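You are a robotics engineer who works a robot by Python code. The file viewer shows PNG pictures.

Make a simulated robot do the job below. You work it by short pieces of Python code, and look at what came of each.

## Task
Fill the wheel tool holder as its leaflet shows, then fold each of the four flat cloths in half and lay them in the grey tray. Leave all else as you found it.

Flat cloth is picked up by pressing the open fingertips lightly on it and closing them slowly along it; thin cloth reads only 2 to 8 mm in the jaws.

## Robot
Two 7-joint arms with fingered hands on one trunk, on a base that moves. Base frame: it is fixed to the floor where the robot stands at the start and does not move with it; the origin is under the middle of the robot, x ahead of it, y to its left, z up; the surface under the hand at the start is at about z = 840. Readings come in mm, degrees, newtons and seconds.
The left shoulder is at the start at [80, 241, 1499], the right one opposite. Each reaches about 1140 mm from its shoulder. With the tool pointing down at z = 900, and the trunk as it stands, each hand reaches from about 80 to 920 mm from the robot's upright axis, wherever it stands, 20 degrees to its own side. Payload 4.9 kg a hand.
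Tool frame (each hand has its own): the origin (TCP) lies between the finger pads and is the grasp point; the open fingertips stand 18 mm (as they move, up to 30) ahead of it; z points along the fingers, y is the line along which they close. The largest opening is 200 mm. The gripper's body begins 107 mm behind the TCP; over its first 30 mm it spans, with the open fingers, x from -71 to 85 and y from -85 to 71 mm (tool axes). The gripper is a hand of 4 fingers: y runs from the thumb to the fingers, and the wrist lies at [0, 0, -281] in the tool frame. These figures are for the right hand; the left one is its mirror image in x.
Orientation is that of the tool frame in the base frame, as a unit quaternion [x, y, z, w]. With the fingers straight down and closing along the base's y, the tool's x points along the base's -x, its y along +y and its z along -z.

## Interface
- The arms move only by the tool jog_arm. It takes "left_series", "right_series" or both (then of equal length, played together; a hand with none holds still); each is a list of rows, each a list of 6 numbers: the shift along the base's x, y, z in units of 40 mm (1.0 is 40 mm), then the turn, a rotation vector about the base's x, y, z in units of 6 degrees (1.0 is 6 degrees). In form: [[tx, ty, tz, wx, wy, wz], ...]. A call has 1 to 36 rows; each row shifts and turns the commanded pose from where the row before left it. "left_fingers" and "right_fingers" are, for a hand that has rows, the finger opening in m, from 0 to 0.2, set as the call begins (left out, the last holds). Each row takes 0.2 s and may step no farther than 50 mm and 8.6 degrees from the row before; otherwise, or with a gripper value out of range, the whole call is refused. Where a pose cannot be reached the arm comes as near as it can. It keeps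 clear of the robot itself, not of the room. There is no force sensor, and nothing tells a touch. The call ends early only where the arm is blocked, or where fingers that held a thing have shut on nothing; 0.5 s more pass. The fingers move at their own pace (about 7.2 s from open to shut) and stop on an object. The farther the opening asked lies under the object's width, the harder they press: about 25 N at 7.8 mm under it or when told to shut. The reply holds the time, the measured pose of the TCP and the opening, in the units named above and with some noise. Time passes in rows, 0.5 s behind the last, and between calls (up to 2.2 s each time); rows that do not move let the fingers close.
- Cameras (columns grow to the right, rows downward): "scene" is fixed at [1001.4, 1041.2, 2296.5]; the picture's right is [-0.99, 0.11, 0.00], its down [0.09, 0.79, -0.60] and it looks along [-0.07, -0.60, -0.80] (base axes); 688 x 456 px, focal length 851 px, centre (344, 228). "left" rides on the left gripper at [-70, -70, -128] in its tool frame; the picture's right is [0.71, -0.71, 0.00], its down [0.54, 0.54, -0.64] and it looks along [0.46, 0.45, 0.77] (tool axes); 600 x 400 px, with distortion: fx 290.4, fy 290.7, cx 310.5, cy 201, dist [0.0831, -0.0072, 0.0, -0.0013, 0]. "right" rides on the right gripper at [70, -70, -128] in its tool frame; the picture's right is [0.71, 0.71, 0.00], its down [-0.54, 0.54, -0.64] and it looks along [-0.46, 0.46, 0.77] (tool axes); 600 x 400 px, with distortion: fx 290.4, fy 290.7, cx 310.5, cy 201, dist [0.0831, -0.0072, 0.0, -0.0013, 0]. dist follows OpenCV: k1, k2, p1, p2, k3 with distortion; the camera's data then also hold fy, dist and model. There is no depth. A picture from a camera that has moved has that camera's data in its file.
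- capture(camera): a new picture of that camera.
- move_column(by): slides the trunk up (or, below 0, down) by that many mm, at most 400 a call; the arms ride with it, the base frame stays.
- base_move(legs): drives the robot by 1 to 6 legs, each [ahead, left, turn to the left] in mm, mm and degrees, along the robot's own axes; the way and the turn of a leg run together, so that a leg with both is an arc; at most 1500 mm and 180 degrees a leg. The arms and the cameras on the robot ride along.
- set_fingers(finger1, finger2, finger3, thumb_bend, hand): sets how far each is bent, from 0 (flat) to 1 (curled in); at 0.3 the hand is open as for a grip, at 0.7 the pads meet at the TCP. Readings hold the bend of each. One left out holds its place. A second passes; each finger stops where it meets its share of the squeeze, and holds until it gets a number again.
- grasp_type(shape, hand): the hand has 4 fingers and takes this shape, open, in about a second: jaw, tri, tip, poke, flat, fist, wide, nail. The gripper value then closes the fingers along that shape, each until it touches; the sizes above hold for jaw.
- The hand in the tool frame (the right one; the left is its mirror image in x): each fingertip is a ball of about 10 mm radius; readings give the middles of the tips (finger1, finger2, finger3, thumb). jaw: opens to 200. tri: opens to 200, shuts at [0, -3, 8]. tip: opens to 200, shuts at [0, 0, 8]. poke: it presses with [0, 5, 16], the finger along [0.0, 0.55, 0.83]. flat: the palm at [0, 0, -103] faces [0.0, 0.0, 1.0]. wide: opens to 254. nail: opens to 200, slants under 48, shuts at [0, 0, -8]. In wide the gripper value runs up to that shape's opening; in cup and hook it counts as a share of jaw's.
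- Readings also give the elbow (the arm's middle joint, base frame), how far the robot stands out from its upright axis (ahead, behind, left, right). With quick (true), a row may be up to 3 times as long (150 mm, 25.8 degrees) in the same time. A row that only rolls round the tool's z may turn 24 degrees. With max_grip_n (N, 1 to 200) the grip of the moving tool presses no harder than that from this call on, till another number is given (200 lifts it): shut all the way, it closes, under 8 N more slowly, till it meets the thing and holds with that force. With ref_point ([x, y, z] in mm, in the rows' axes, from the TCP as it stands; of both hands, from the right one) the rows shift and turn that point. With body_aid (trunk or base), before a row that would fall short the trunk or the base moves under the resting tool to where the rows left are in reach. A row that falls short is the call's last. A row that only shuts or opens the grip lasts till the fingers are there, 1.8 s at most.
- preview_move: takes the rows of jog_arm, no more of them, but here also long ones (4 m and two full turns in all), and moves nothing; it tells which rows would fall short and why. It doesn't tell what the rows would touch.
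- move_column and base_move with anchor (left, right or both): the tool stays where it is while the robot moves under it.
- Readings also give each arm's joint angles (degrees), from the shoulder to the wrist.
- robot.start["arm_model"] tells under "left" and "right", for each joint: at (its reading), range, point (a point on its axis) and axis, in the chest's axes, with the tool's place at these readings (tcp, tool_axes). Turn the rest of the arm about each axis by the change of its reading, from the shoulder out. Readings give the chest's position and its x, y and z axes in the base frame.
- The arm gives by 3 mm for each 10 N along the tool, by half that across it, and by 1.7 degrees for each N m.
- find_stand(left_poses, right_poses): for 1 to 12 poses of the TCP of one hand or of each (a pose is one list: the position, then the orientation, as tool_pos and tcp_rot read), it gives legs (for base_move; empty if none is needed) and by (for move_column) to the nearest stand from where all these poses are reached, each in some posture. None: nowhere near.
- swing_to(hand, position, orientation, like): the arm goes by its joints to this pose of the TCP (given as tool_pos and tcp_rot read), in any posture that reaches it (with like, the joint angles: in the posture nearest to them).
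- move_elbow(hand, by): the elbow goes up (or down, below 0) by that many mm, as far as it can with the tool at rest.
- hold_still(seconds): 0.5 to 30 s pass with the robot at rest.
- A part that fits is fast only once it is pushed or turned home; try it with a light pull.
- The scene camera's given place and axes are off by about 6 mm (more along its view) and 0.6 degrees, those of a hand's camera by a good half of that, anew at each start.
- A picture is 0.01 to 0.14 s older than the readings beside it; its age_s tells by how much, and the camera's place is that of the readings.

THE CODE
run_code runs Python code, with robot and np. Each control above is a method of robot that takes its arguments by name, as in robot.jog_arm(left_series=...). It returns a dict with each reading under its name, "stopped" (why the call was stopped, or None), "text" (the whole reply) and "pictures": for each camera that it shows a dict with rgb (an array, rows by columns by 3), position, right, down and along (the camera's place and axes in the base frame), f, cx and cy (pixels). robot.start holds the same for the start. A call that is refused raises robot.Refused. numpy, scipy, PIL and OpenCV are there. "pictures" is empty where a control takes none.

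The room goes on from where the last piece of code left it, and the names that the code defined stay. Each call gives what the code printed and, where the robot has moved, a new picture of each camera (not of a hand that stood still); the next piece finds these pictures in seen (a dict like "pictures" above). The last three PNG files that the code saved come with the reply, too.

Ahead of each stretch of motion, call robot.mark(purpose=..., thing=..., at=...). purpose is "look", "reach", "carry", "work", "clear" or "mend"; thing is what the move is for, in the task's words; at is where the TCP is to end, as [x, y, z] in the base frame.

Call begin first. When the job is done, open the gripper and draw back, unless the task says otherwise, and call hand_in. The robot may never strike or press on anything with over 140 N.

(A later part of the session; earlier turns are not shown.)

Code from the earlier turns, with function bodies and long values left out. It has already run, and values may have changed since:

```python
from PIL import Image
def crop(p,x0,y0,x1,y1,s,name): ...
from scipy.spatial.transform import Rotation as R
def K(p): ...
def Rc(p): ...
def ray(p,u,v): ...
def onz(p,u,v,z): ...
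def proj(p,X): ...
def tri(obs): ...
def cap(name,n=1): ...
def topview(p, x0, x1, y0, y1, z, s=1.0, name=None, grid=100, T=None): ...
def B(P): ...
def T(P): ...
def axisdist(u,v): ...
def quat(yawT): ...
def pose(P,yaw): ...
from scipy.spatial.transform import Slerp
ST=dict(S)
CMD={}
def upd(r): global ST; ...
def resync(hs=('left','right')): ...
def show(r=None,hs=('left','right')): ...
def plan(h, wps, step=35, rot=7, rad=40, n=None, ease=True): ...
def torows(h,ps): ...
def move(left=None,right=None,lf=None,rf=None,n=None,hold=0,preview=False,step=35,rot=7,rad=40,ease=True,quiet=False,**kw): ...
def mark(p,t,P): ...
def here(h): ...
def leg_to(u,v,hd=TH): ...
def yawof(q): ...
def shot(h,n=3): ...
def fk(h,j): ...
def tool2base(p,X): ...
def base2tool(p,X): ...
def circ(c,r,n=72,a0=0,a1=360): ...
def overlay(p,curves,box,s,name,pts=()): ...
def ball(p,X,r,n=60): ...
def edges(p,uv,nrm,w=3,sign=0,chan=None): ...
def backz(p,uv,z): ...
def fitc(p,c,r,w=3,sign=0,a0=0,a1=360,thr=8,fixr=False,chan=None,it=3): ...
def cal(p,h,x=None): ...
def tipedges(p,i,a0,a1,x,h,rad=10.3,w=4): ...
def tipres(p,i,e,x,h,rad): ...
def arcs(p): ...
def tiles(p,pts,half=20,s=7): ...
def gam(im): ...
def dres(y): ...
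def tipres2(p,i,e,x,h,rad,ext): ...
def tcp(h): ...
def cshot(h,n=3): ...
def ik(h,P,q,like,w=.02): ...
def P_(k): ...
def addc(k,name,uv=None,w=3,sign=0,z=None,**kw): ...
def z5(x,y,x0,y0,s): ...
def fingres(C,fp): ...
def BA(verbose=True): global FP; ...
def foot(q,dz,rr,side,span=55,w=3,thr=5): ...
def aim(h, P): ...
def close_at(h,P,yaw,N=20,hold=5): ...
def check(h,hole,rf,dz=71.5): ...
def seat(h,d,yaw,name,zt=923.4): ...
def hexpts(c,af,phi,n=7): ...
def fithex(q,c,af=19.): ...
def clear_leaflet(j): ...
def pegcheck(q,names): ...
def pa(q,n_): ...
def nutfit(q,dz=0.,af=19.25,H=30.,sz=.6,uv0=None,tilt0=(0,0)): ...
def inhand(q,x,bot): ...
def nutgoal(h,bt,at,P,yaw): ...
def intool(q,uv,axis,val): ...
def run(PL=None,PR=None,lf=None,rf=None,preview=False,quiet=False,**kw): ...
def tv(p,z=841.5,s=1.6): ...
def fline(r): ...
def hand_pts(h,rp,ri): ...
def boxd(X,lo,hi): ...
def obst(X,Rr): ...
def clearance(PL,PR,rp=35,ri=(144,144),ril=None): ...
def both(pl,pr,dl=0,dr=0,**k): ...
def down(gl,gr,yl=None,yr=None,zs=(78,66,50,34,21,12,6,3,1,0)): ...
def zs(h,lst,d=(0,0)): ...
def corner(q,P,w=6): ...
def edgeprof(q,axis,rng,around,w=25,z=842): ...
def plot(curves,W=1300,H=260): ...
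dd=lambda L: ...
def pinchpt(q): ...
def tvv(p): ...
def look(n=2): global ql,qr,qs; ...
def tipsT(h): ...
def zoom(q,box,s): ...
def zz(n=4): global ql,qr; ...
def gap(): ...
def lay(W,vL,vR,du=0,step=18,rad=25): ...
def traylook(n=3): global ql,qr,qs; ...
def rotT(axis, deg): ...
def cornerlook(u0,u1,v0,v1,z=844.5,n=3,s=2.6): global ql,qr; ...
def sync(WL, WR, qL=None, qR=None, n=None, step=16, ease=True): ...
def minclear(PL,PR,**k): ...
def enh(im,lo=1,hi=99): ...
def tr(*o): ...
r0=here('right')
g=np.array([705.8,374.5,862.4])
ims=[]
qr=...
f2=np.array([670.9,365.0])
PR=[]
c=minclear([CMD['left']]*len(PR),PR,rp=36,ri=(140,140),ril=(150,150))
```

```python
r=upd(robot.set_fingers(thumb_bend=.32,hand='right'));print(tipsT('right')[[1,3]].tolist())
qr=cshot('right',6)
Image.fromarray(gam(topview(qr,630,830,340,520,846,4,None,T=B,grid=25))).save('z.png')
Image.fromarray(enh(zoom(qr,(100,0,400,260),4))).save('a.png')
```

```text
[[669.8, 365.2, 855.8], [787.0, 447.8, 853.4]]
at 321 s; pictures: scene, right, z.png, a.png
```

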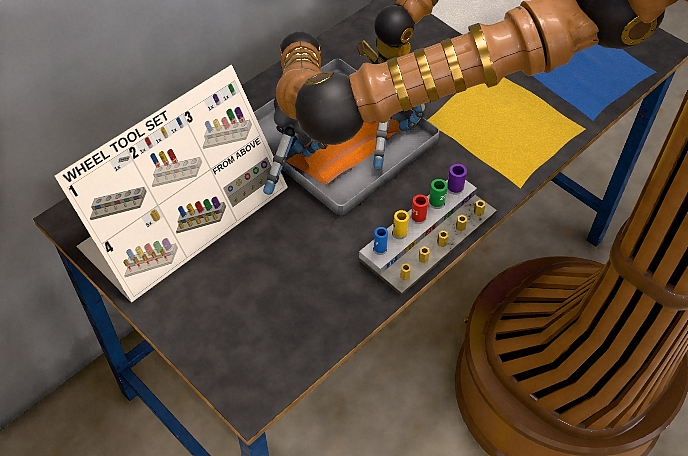

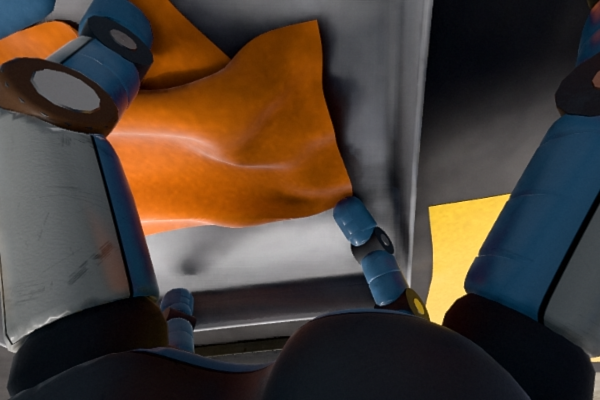

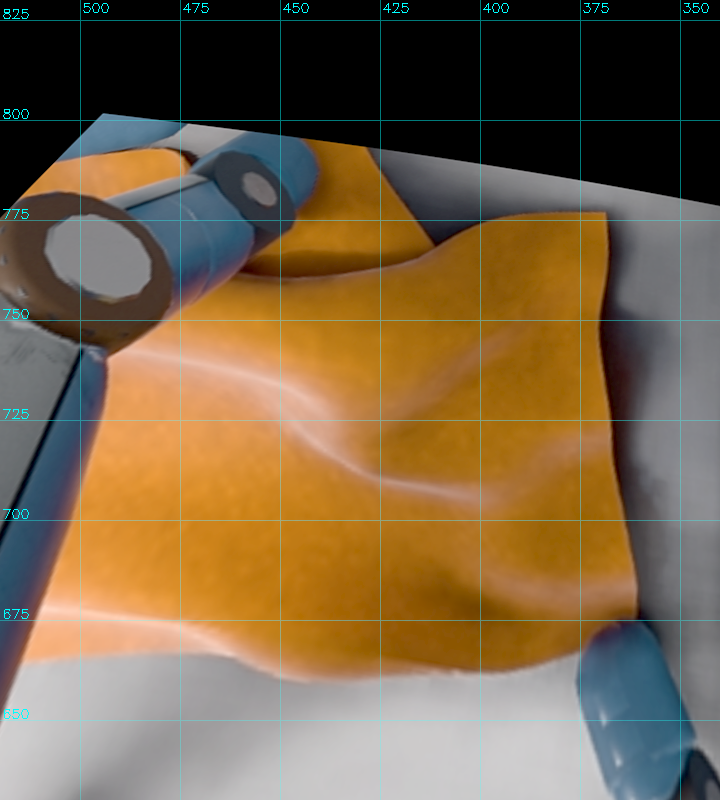

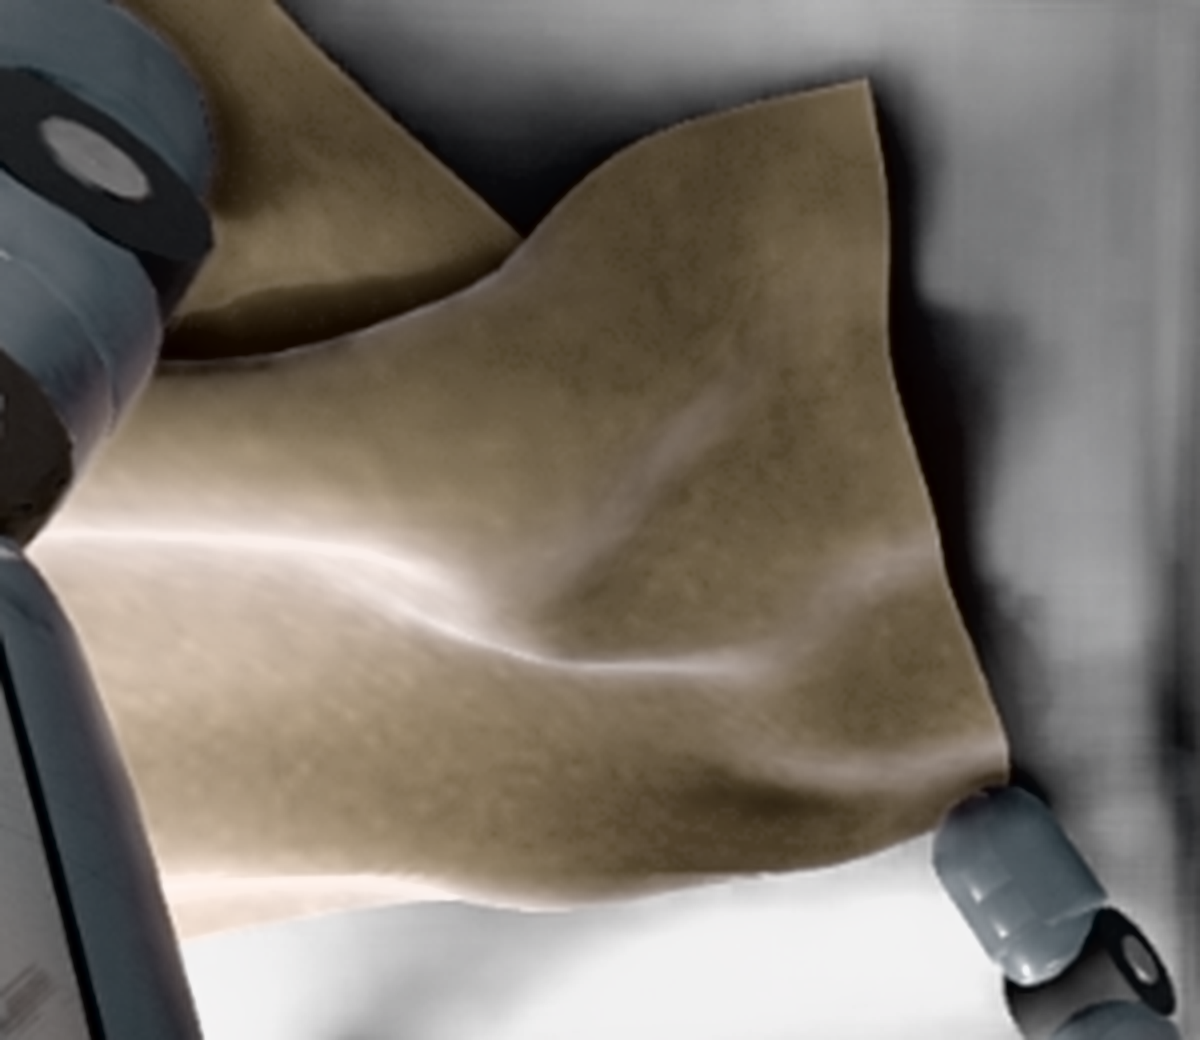

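```python
r0=here('right');g=np.array([740,377,862.2])
PR1=[(B(r0+[0,0,z]),CMD['right'][1]) for z in(5,15,28,38)]
mark('reach','orange cloth',g)
r=run(None,PR1,quiet=True)
r=upd(robot.set_fingers(thumb_bend=.603,finger2=.603,hand='right'))
PR=plan('right',[(g+[-8,2,38],97),(g+[0,0,6],94)],n=9,rad=15)
if minclear([CMD['left']]*len(PR),PR,rp=36,ri=(140,140),ril=(150,150))>=5:
    r=run(None,PR);print(tipsT('right')[[1,3]].tolist());cornerlook(640,830,330,520,s=3.6)
```

```text
{'l_tray': (26, 0), 'l_leaflet': (19, 8), 'r_tray': (22, 0), 'hands': (13, 5)}
t 325.9 stopped None
right T [738.9 376.9 868. ] cmd [740.  377.  868.2] yaw/tilt [93.9  0. ] open 130.0 elbow [ 632.6   12.1 1329. ] j [-3.6, 69.7, -109.2, 70.5, 75.5, -65.9, -103.4]
   tips [[139.3, -0.5, -9.6], [0.1, 35.7, 8.2], [-139.9, 0.2, -10.1], [-0.7, -35.9, 7.6]] [0.06, 0.6, 0.0, 0.6]
[[703.3, 374.3, 859.8], [774.6, 380.1, 860.4]]
at 326 s; pictures: scene, right, t.png
```

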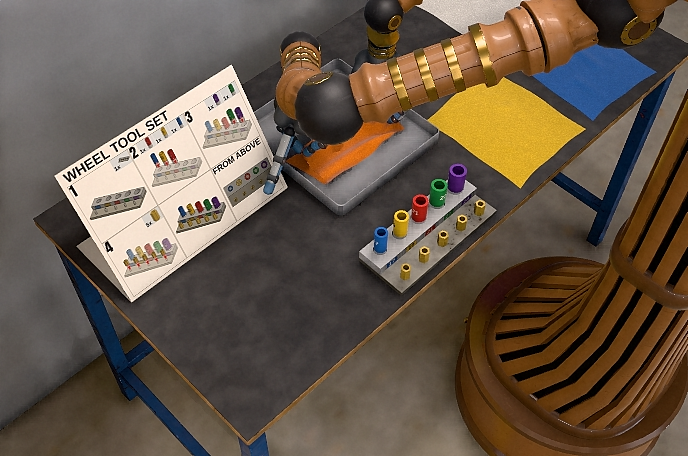

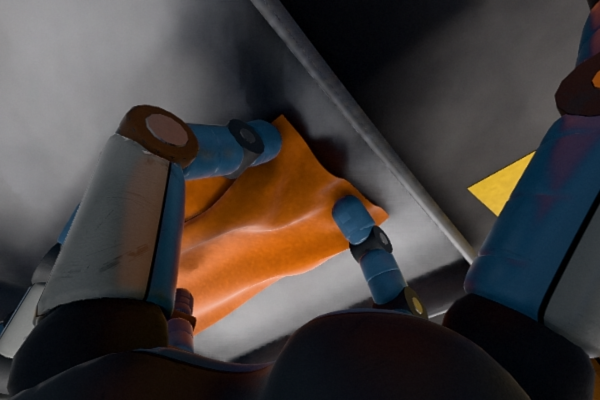

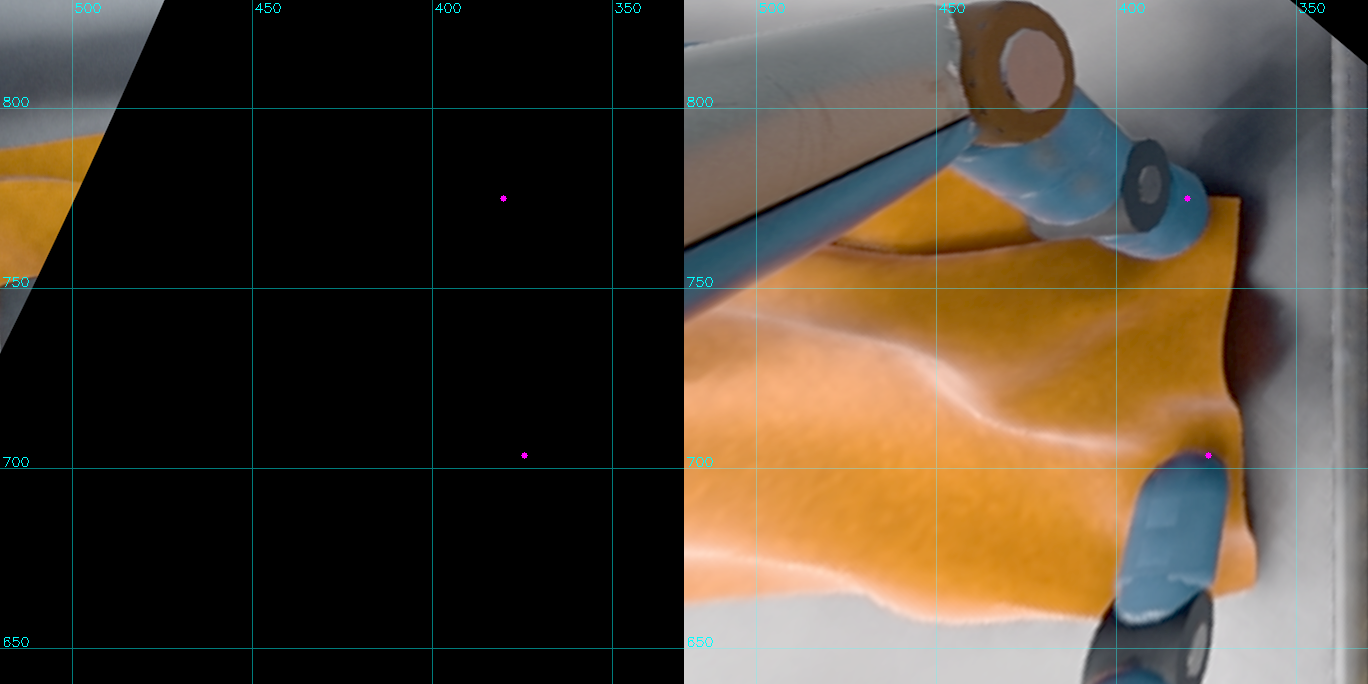

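```python
g=np.array([737.3,376.5,861.9])
r=run(None,[(B(g+[0,0,z]),quat(94)) for z in(3,1,0)]);print(tipsT('right')[[1,3]].tolist())
mark('work','orange cloth',g)
ims=[]
for b in(.635,.665,.695,.77):
    r=upd(robot.set_fingers(finger2=b,thumb_bend=b,hand='right'));print(b,gap(),T(ST['right_tool_pos']),tipsT('right')[[1,3]].tolist())
    qr=cshot('right',3);ims.append(zoom(qr,(230,100,400,260),2.1))
Image.fromarray(np.hstack(ims)).save('z.png')
```

```text
t 326.6 stopped None
right T [736.2 376.9 863.6] cmd [737.3 376.5 861.9] yaw/tilt [94.1  0. ] open 129.7 elbow [ 631.    13.4 1326. ] j [-3.7, 69.3, -109.3, 70.4, 75.2, -65.6, -103.3]
   tips [[139.3, -0.5, -9.6], [-0.9, 33.7, 7.1], [-139.9, 0.2, -10.1], [-0.7, -35.9, 7.6]] [0.06, 0.6, 0.0, 0.6]
[[702.5, 375.3, 856.5], [771.9, 380.1, 856.0]]
0.635 [17.5, 54.0] [736.1 376.6 863.6] [[710.0, 374.9, 857.0], [763.9, 378.4, 855.3]]
0.665 [17.5, 38.4] [736.1 376.7 863.6] [[718.1, 375.5, 856.1], [756.4, 378.1, 854.6]]
0.695 [17.5, 22.9] [736.3 376.7 863.5] [[725.0, 375.7, 856.9], [747.8, 377.1, 855.0]]
0.77 [17.5, 20.7] [736.4 376.7 862.9] [[725.1, 375.8, 856.3], [745.8, 377.1, 855.7]]
at 330 s; pictures: scene, right, z.png
```

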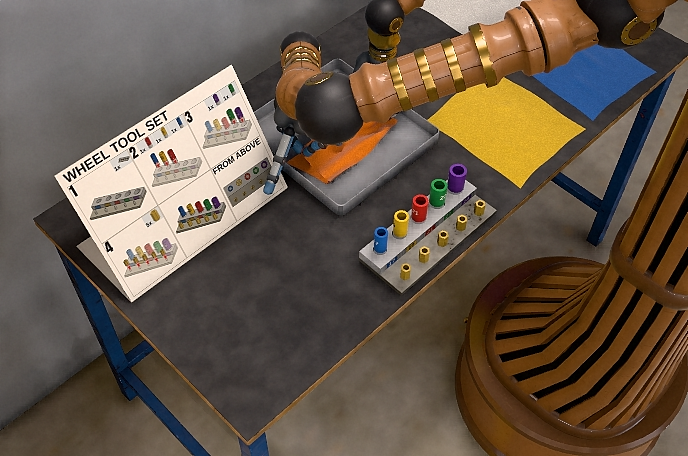

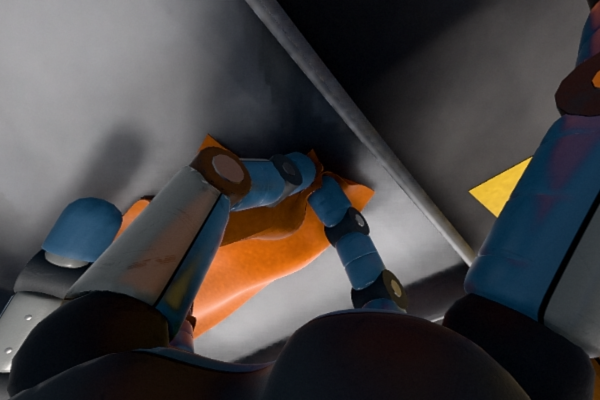

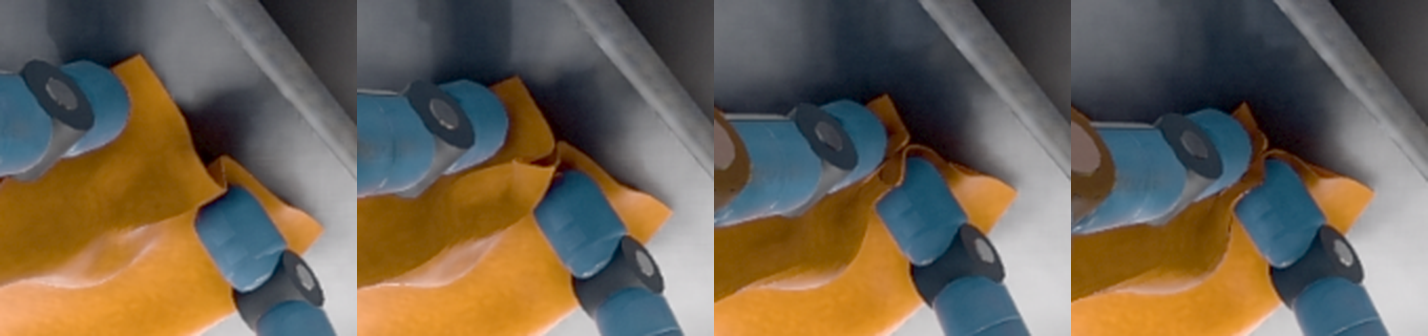

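```python
PL,PR=both([([762,588,925],-77),([790,582,1040],None),([898,578,1124],None)],[([742,374,900],98),([786,360,1010],103),([899,357,1092],None)],step=21,rad=50)
print(len(PL))
minclear(PL[:3],PR[:3],rp=10,ri=(140,140),ril=(115,150));minclear(PL[3:9],PR[3:9],rp=10,ri=(140,140),ril=(90,150));minclear(PL[9:],PR[9:],rp=10,ri=(140,140),ril=(60,150))
print([round(np.linalg.norm(a[0]-b[0])) for a,b in zip(PL,PR)],[round(T(a[0])[2]) for a in PL])
run(PL,PR,preview=True)
```

```text
17
{'l_tray': (35, 0), 'l_leaflet': (4, 0), 'r_tray': (27, 1), 'hands': (36, 2)}
{'l_tray': (45, 0), 'l_leaflet': (14, 0), 'r_tray': (37, 0), 'hands': (29, 5)}
{'l_leaflet': (20, 5), 'hands': (25, 4)}
[216, 216, 216, 217, 218, 220, 221, 222, 223, 223, 224, 224, 223, 223, 223, 223, 223] [885, 898, 918, 938, 958, 977, 997, 1015, 1032, 1048, 1062, 1074, 1087, 1099, 1112, 1120, 1124]
every row is in reach
left fingertips at the last pose, as now bent (base frame): [[914.0, -469.0, 1141.0], [1017.0, -359.0, 1117.0], [1105.0, -232.0, 1145.0], [1003.0, -348.0, 1118.0]]
right fingertips at the last pose, as now bent (base frame): [[747.0, -596.0, 1102.0], [826.0, -481.0, 1085.0], [922.0, -379.0, 1102.0], [841.0, -493.0, 1085.0]]
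at 330 s; pictures: scene
```

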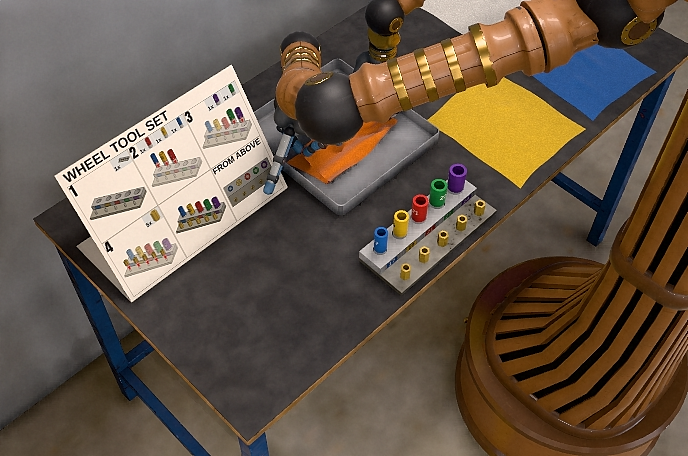

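```python
mark('carry','orange cloth',[898,578,1124])
PL,PR=sync([(756,588,945)],[(745,372,920)],quat(-77),quat(100),n=4,ease=False)
minclear(PL,PR,rp=10,ri=(140,140),ril=(150,150))
r=run(PL,PR,quiet=True)
r=upd(robot.set_fingers(finger3=.61,hand='left'))
PL,PR=both([([785,582,1040],None),([898,578,1124],None)],[([783,360,1010],103),([899,357,1092],None)],step=18,rad=50)
c=min(minclear(PL[:7],PR[:7],rp=10,ri=(140,140),ril=(115,150)),minclear(PL[7:],PR[7:],rp=10,ri=(140,140),ril=(65,150)))
if c>=6:
    r=run(PL,PR);print(gap())
```

```text
{'l_tray': (39, 0), 'l_leaflet': (26, 0), 'r_tray': (26, 0), 'hands': (31, 3)}
{'l_leaflet': (33, 0), 'r_tray': (40, 0), 'hands': (28, 6)}
{'l_leaflet': (17, 6), 'hands': (25, 6)}
t 336.3 stopped None
left T [ 898.9  578.1 1123.7] cmd [ 898.  578. 1124.] yaw/tilt [-76.7   0.1] open 136.8 elbow [ 528.1  758.7 1498. ] j [52.2, 91.0, -102.7, 85.1, 91.9, -77.1, 46.1]
   tips [[-149.6, 0.3, -17.5], [0.5, 11.1, 6.7], [32.2, 0.4, 7.5], [-0.4, -6.4, 6.0]] [0.0, 0.7, 0.61, 0.69]
right T [ 897.9  357.  1091.6] cmd [ 899.  357. 1092.] yaw/tilt [102.9   0.1] open 125.8 elbow [ 662.    15.7 1448. ] j [-3.5, 84.2, -98.0, 57.9, 89.1, -80.1, -131.1]
   tips [[139.3, -0.5, -9.6], [0.1, 11.3, 6.6], [-139.9, 0.2, -10.1], [-0.5, -7.3, 6.9]] [0.06, 0.7, 0.0, 0.69]
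[17.5, 18.6]
at 336 s; pictures: scene, right, left
```

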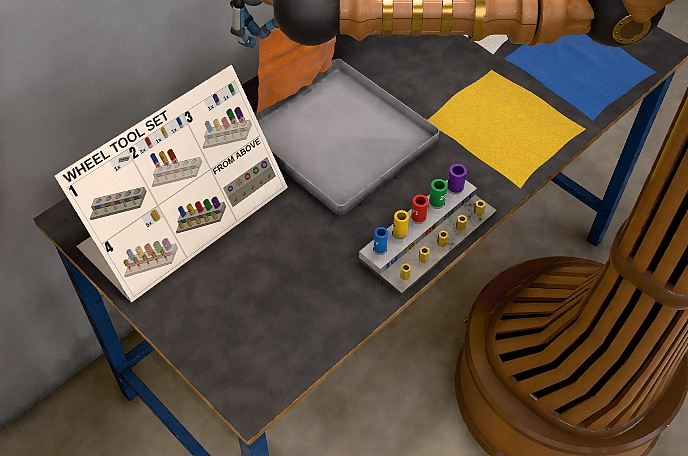

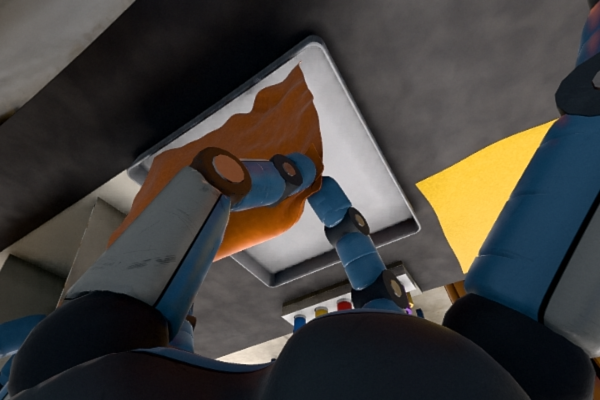

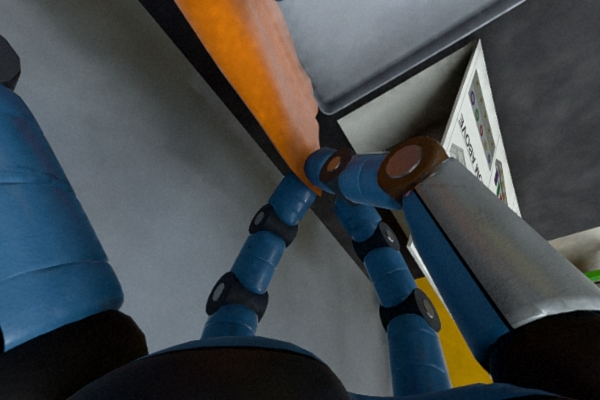

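```python
qs=cshot('scene',6);qr=cshot('right',4);ql=cshot('left',4)
crop(qs,230,10,380,150,8,'s.png')
Image.fromarray(np.hstack([zoom(ql,(150,0,420,240),2.7),zoom(qr,(130,20,400,260),2.7)])).save('z.png')
print(pinchpt(ql),pinchpt(qr))
```

```text
[ 899.9  578.3 1117.4] [ 895.8  356.6 1084.6]
at 338 s; pictures: s.png, z.png
```

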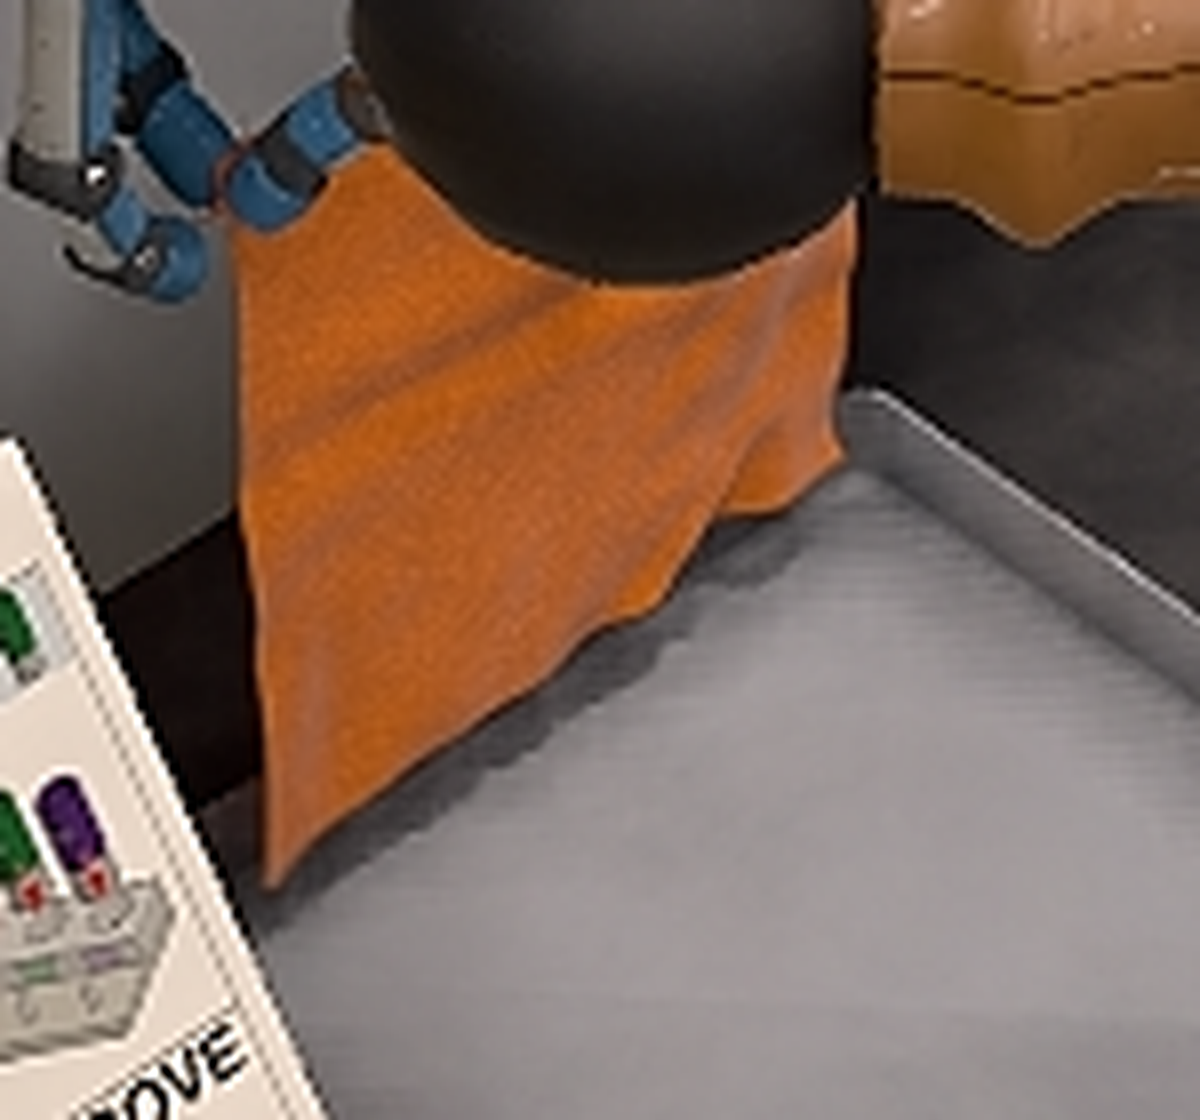

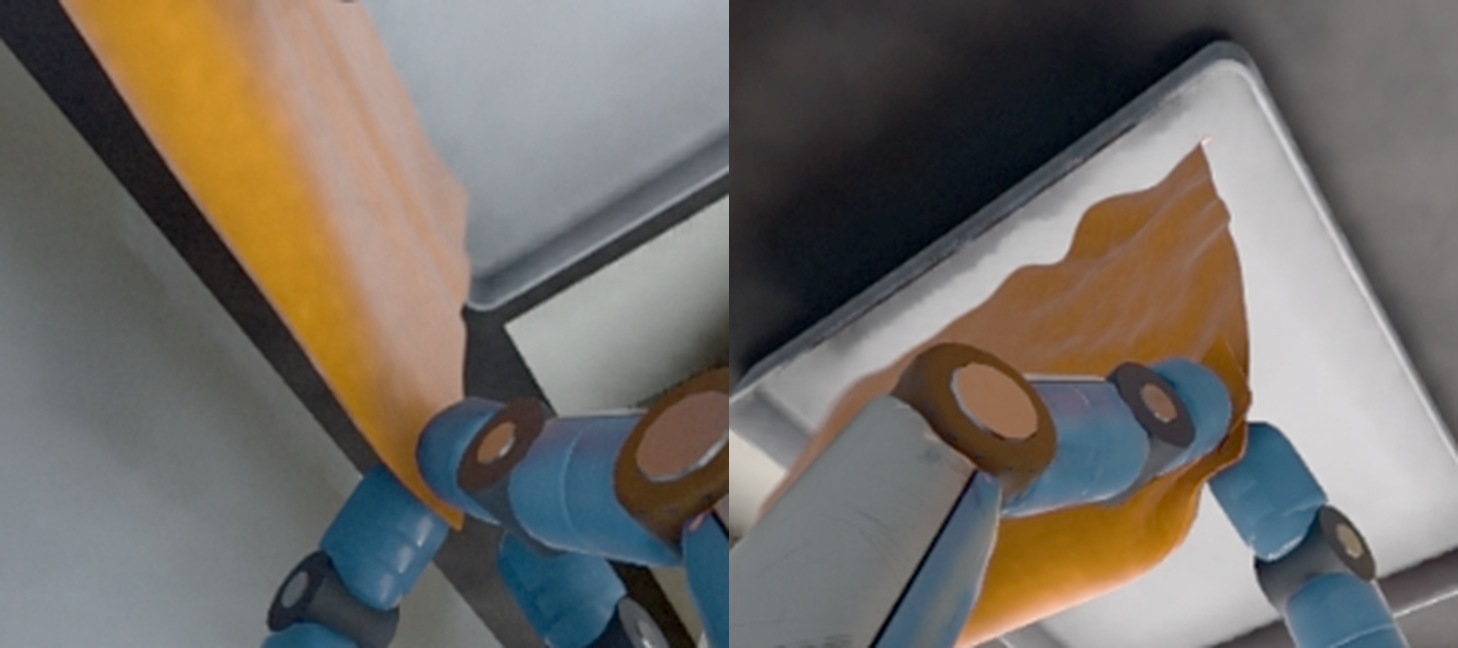

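```python
tr((qs,335.1,66.8),(qr,306.5,71.4))
print([np.round(T(onz(qs,263.5,120.5,z))).tolist() for z in(850,860,870,880,890)])
```

```text
[901.  358.  878.3] [[-0.1, 0.0], [0.2, 0.0]]
[[908.0, 583.0, 850.0], [900.0, 588.0, 860.0], [893.0, 594.0, 870.0], [885.0, 600.0, 880.0], [877.0, 606.0, 890.0]]
at 338 s; pictures: none, as the robot has not moved
```

```python
PL,PR=sync([(895,581,1108),(860,586,1076),(747,586,972)],[(898,360,1061),(863,367,1028),(750,367,924)],step=16)
print([round(np.linalg.norm(a[0]-b[0])) for a,b in zip(PL,PR)])
if minclear(PL,PR,rp=10,ri=(140,140),ril=(33,150))>=6:
    mark('work','orange cloth',[747,586,972])
    r=run(PL,PR);print(gap());traylook()
```

```text
[224, 225, 226, 225, 225, 224, 224, 224, 224, 224, 224, 224, 224, 224, 224, 224, 224]
{'l_leaflet': (23, 4), 'r_tray': (36, 16), 'hands': (23, 16)}
t 341.8 stopped None
left T [748.  586.9 971.9] cmd [747. 586. 972.] yaw/tilt [-76.7   0.2] open 136.8 elbow [ 442.8  815.2 1429. ] j [65.0, 83.6, -116.2, 104.5, 75.9, -66.3, 57.4]
   tips [[-149.6, 0.3, -17.5], [0.5, 11.1, 6.7], [32.2, 0.4, 7.5], [-0.4, -6.4, 6.0]] [0.0, 0.7, 0.61, 0.69]
right T [749.3 367.5 923.5] cmd [750. 367. 924.] yaw/tilt [102.9   0.3] open 125.8 elbow [ 647.    -6.8 1363. ] j [-0.8, 74.1, -108.1, 76.0, 77.8, -69.1, -111.3]
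   tips [[139.3, -0.5, -9.6], [0.1, 11.3, 6.6], [-139.9, 0.2, -10.1], [-0.5, -7.3, 6.9]] [0.06, 0.7, 0.0, 0.69]
[17.5, 18.6]
at 342 s; pictures: scene, right, left, s.png, t.png
```

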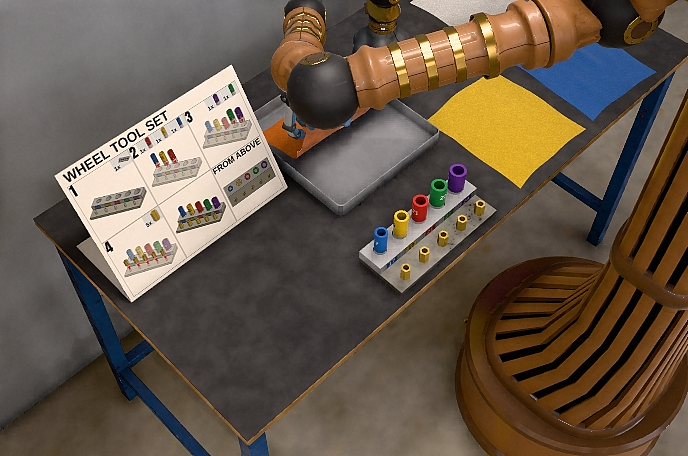

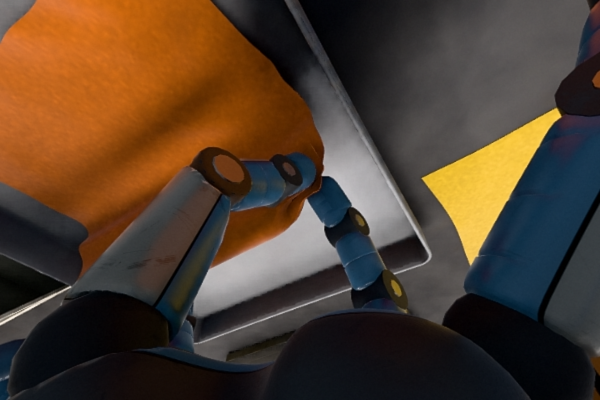

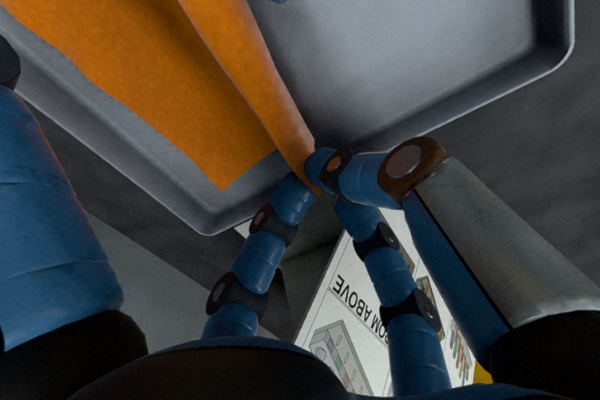

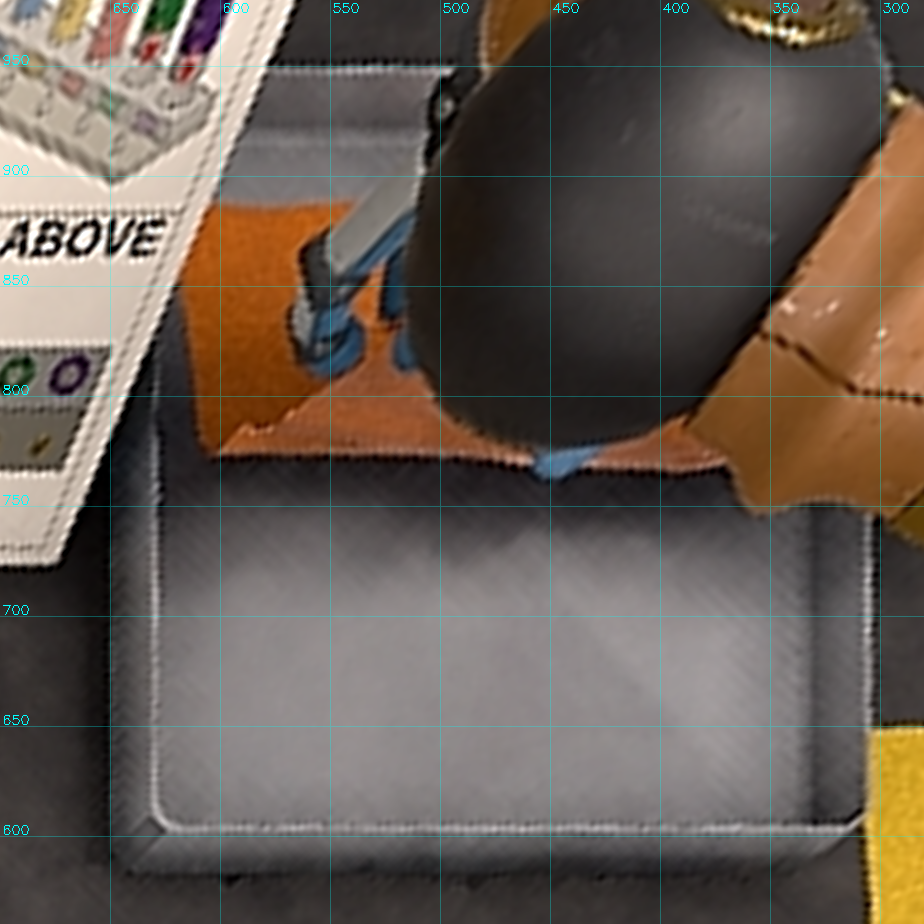

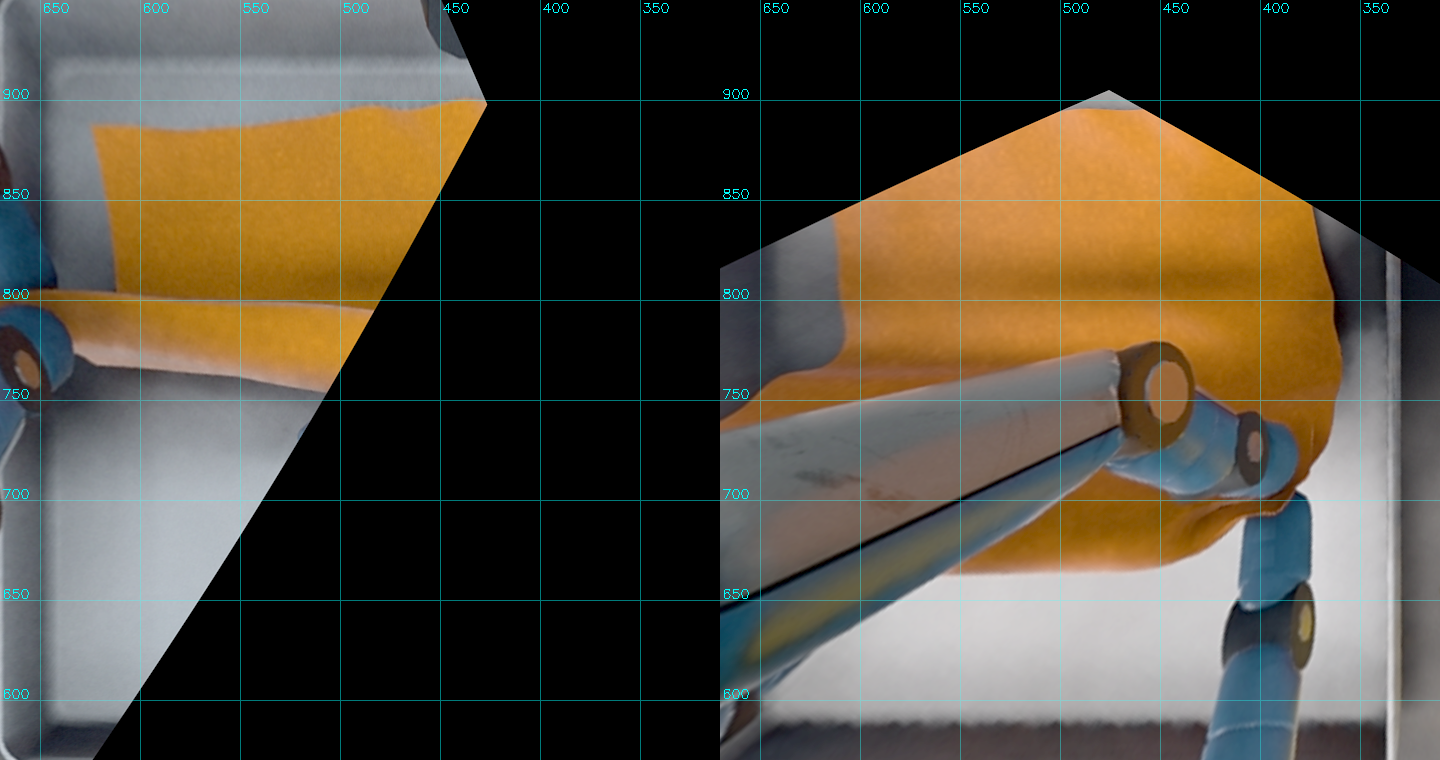

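```python
PL,PR=sync([(736,574,972)],[(735,354,941)],n=5)
if minclear(PL,PR,rp=10,ri=(140,140),ril=(33,150))>=6:
    r=run(PL,PR);print(gap());traylook()
```

```text
{'l_leaflet': (59, 0), 'r_tray': (37, 0), 'hands': (23, 0)}
t 343.3 stopped None
left T [736.9 575.  972.1] cmd [736. 574. 972.] yaw/tilt [-76.7   0.2] open 136.8 elbow [ 440.6  815.7 1428. ] j [65.3, 83.4, -116.5, 106.8, 74.6, -66.7, 59.7]
   tips [[-149.6, 0.3, -17.5], [0.5, 11.1, 6.7], [32.2, 0.4, 7.5], [-0.4, -6.4, 6.0]] [0.0, 0.7, 0.61, 0.69]
right T [734.4 353.8 940.6] cmd [735. 354. 941.] yaw/tilt [102.9   0.1] open 125.8 elbow [ 653.   -26.7 1376. ] j [1.8, 76.1, -109.1, 82.0, 77.7, -69.6, -108.2]
   tips [[139.3, -0.5, -9.6], [0.1, 11.3, 6.6], [-139.9, 0.2, -10.1], [-0.5, -7.3, 6.9]] [0.06, 0.7, 0.0, 0.69]
[17.5, 18.6]
at 343 s; pictures: scene, right, left, s.png, t.png
```

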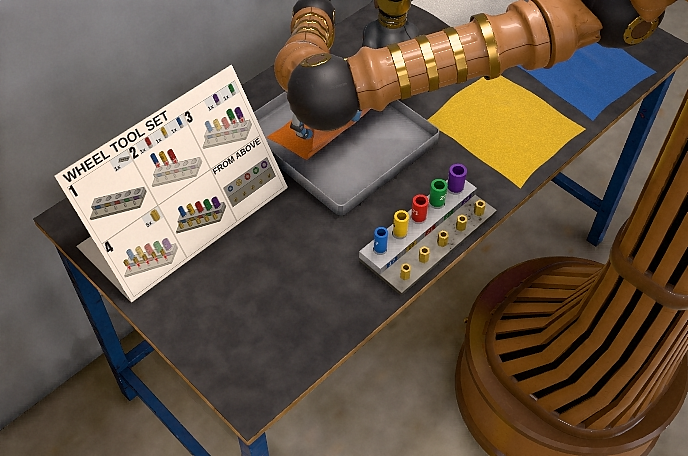

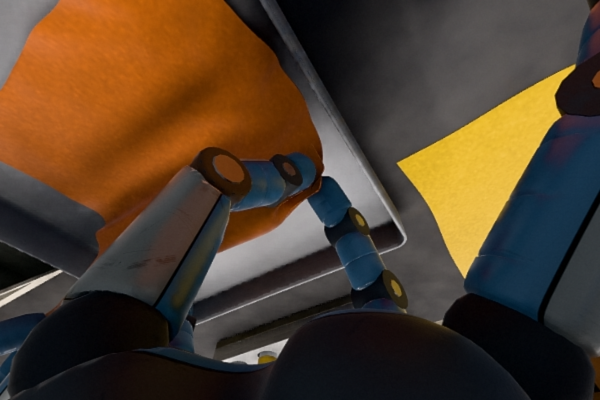

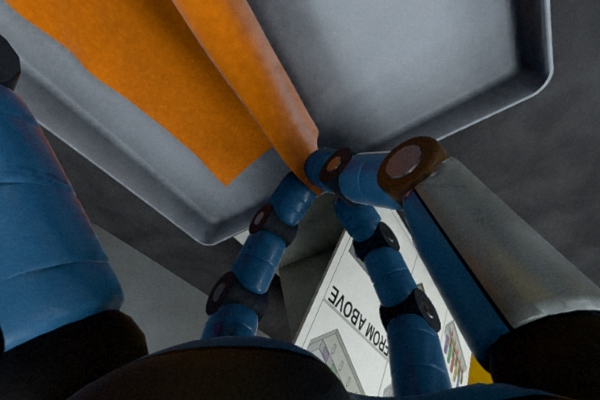

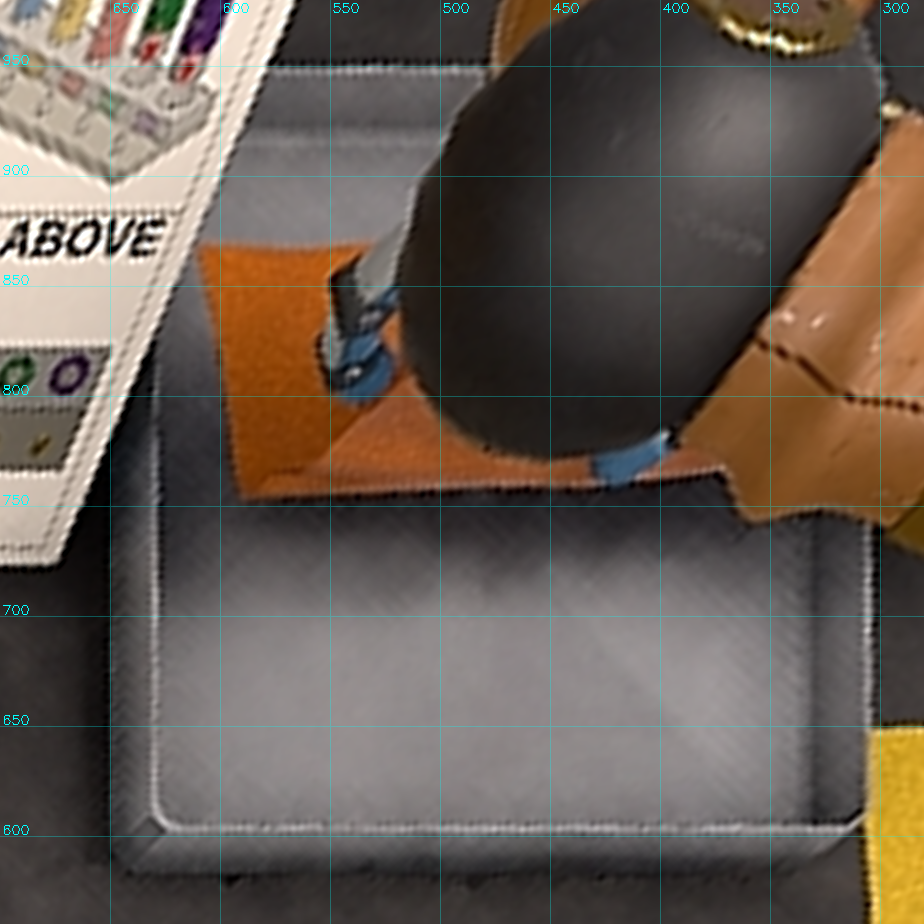

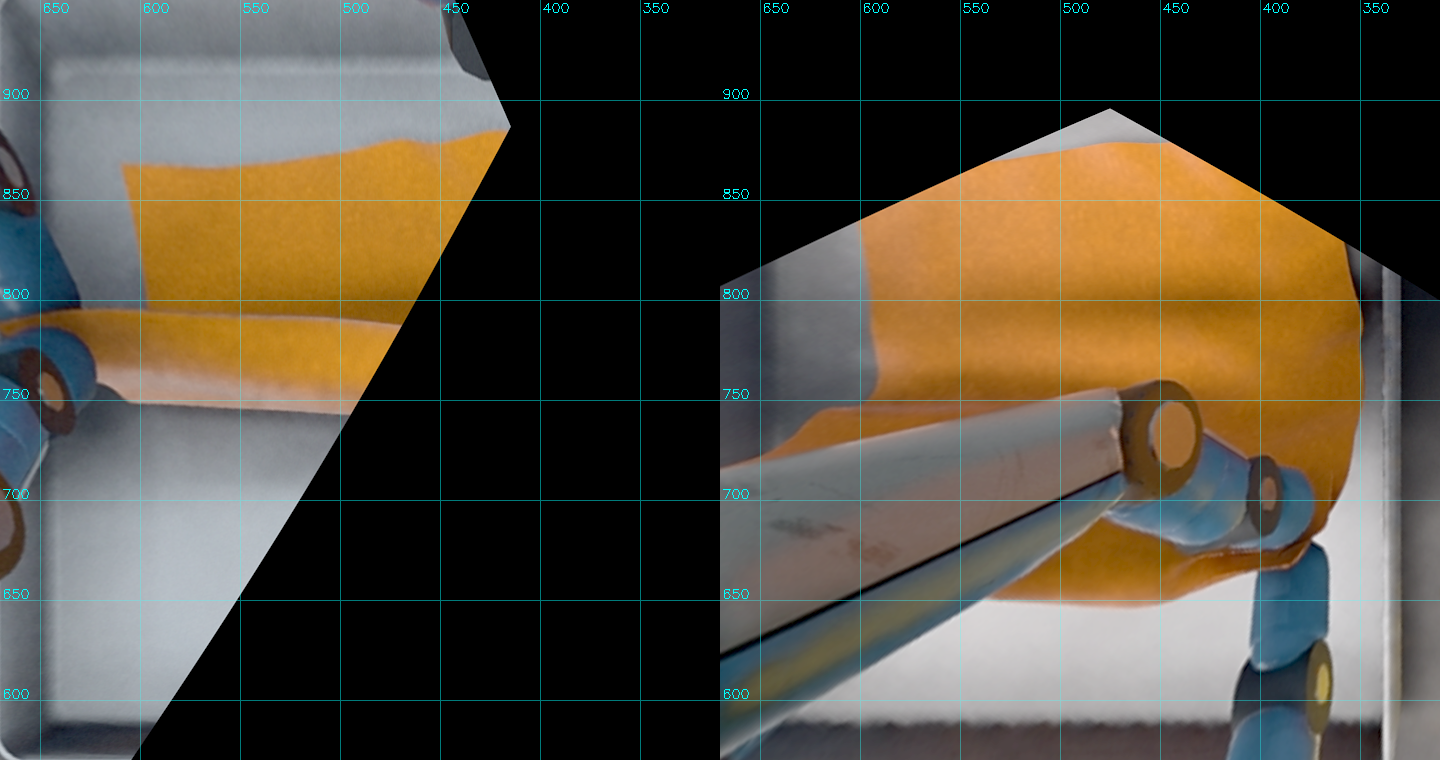

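```python
def spl(W,h,n):
    from scipy.interpolate import CubicSpline
    X=np.vstack([here(h)]+list(W)).astype(float);s=np.linspace(0,1,len(X));w=np.ones(n);w[0]=w[-1]=1/3;w[1]=w[-2]=2/3
    return CubicSpline(s,X,bc_type='natural')(np.cumsum(w)/w.sum()),np.cumsum(w)/w.sum()
def arc(WL,WR,qL=None,qR=None,n=13,tq=.6):
    out=[]
    for h,W,q in(('left',WL,qL),('right',WR,qR)):
        X,t=spl(W,h,n);q0=CMD[h][1];sl=Slerp([0,1],R.concatenate([q0,q if q is not None else q0]))
        out.append([(B(x),sl(min(1,a/tq))) for x,a in zip(X,t)])
    return out
qL=rotT([1,0,0],5.5)*quat(-74)
PL,PR=arc([(778,577,967),(816,580,946),(843,584,914),(851,586,879)],[(775,356,938),(810,358,924),(835,361,900),(844,363,873)],qL,quat(103))
print(np.round([np.r_[T(a[0]),T(b[0]),np.linalg.norm(a[0]-b[0])] for a,b in zip(PL,PR)]))
minclear(PL,PR,rp=10,ri=(140,140),ril=(33,150));minclear(PL[-1:],PR[-1:],rp=25,ri=(146,146),ril=(33,150));run(PL,PR,preview=True)
```

```text
[[741. 574. 972. 740. 354. 941. 222.]
 [751. 575. 971. 750. 355. 941. 222.]
 [767. 576. 970. 764. 355. 940. 223.]
 [782. 577. 966. 778. 356. 937. 223.]
 [796. 578. 959. 792. 357. 933. 223.]
 [810. 579. 951. 804. 358. 927. 223.]
 [822. 581. 941. 816. 359. 920. 223.]
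 [833. 582. 929. 826. 360. 912. 223.]
 [841. 584. 917. 833. 361. 902. 224.]
 [847. 585. 905. 839. 362. 893. 224.]
 [849. 585. 892. 842. 362. 883. 223.]
 [851. 586. 883. 843. 363. 876. 223.]
 [851. 586. 879. 844. 363. 873. 223.]]
{'l_tray': (5, 12), 'l_leaflet': (14, 7), 'r_tray': (9, 12), 'hands': (27, 0)}
{'l_tray': (5, 0), 'l_leaflet': (31, 0), 'r_tray': (7, 0), 'hands': (32, 0)}
every row is in reach
left fingertips at the last pose, as now bent (base frame): [[898.0, -433.0, 883.0], [996.0, -317.0, 873.0], [1006.0, -284.0, 874.0], [982.0, -306.0, 873.0]]
right fingertips at the last pose, as now bent (base frame): [[718.0, -549.0, 883.0], [797.0, -434.0, 866.0], [893.0, -332.0, 883.0], [812.0, -446.0, 866.0]]
at 343 s; pictures: scene
```

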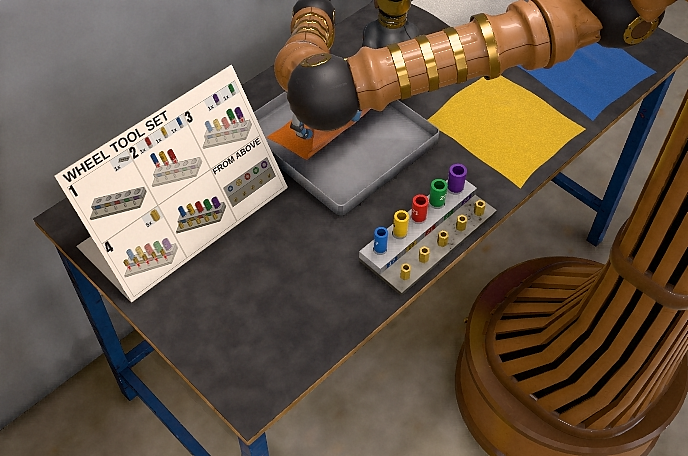

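```python
PL,PR=arc([(778,577,967),(816,580,946),(843,584,915),(851,585,881)],[(775,356,938),(810,358,924),(835,361,900),(844,362,873)],qL,quat(103))
mark('work','orange cloth',[851,585,881])
r=run(PL,PR);print(gap());traylook()
Image.fromarray(np.hstack([zoom(ql,(130,0,480,270),2.1),zoom(qr,(50,10,400,280),2.1)])).save('z.png')
```

```text
t 346.4 stopped None
left T [852.4 585.5 881.1] cmd [851. 585. 881.] yaw/tilt [-74.    5.5] open 136.8 elbow [ 530.9  729.9 1370. ] j [49.2, 75.9, -117.1, 78.5, 74.9, -64.4, 53.8]
   tips [[-149.6, 0.3, -17.5], [0.5, 11.1, 6.7], [32.2, 0.4, 7.5], [-0.4, -6.4, 6.0]] [0.0, 0.7, 0.61, 0.69]
right T [843.5 362.3 872.4] cmd [844. 362. 873.] yaw/tilt [102.9   0.1] open 125.8 elbow [ 625.9   49.1 1331. ] j [-8.6, 69.4, -104.6, 49.3, 82.7, -65.9, -130.9]
   tips [[139.3, -0.5, -9.6], [0.1, 11.3, 6.6], [-139.9, 0.2, -10.1], [-0.5, -7.3, 6.9]] [0.06, 0.7, 0.0, 0.69]
[17.5, 18.6]
at 346 s; pictures: scene, right, left, s.png, t.png, z.png
```

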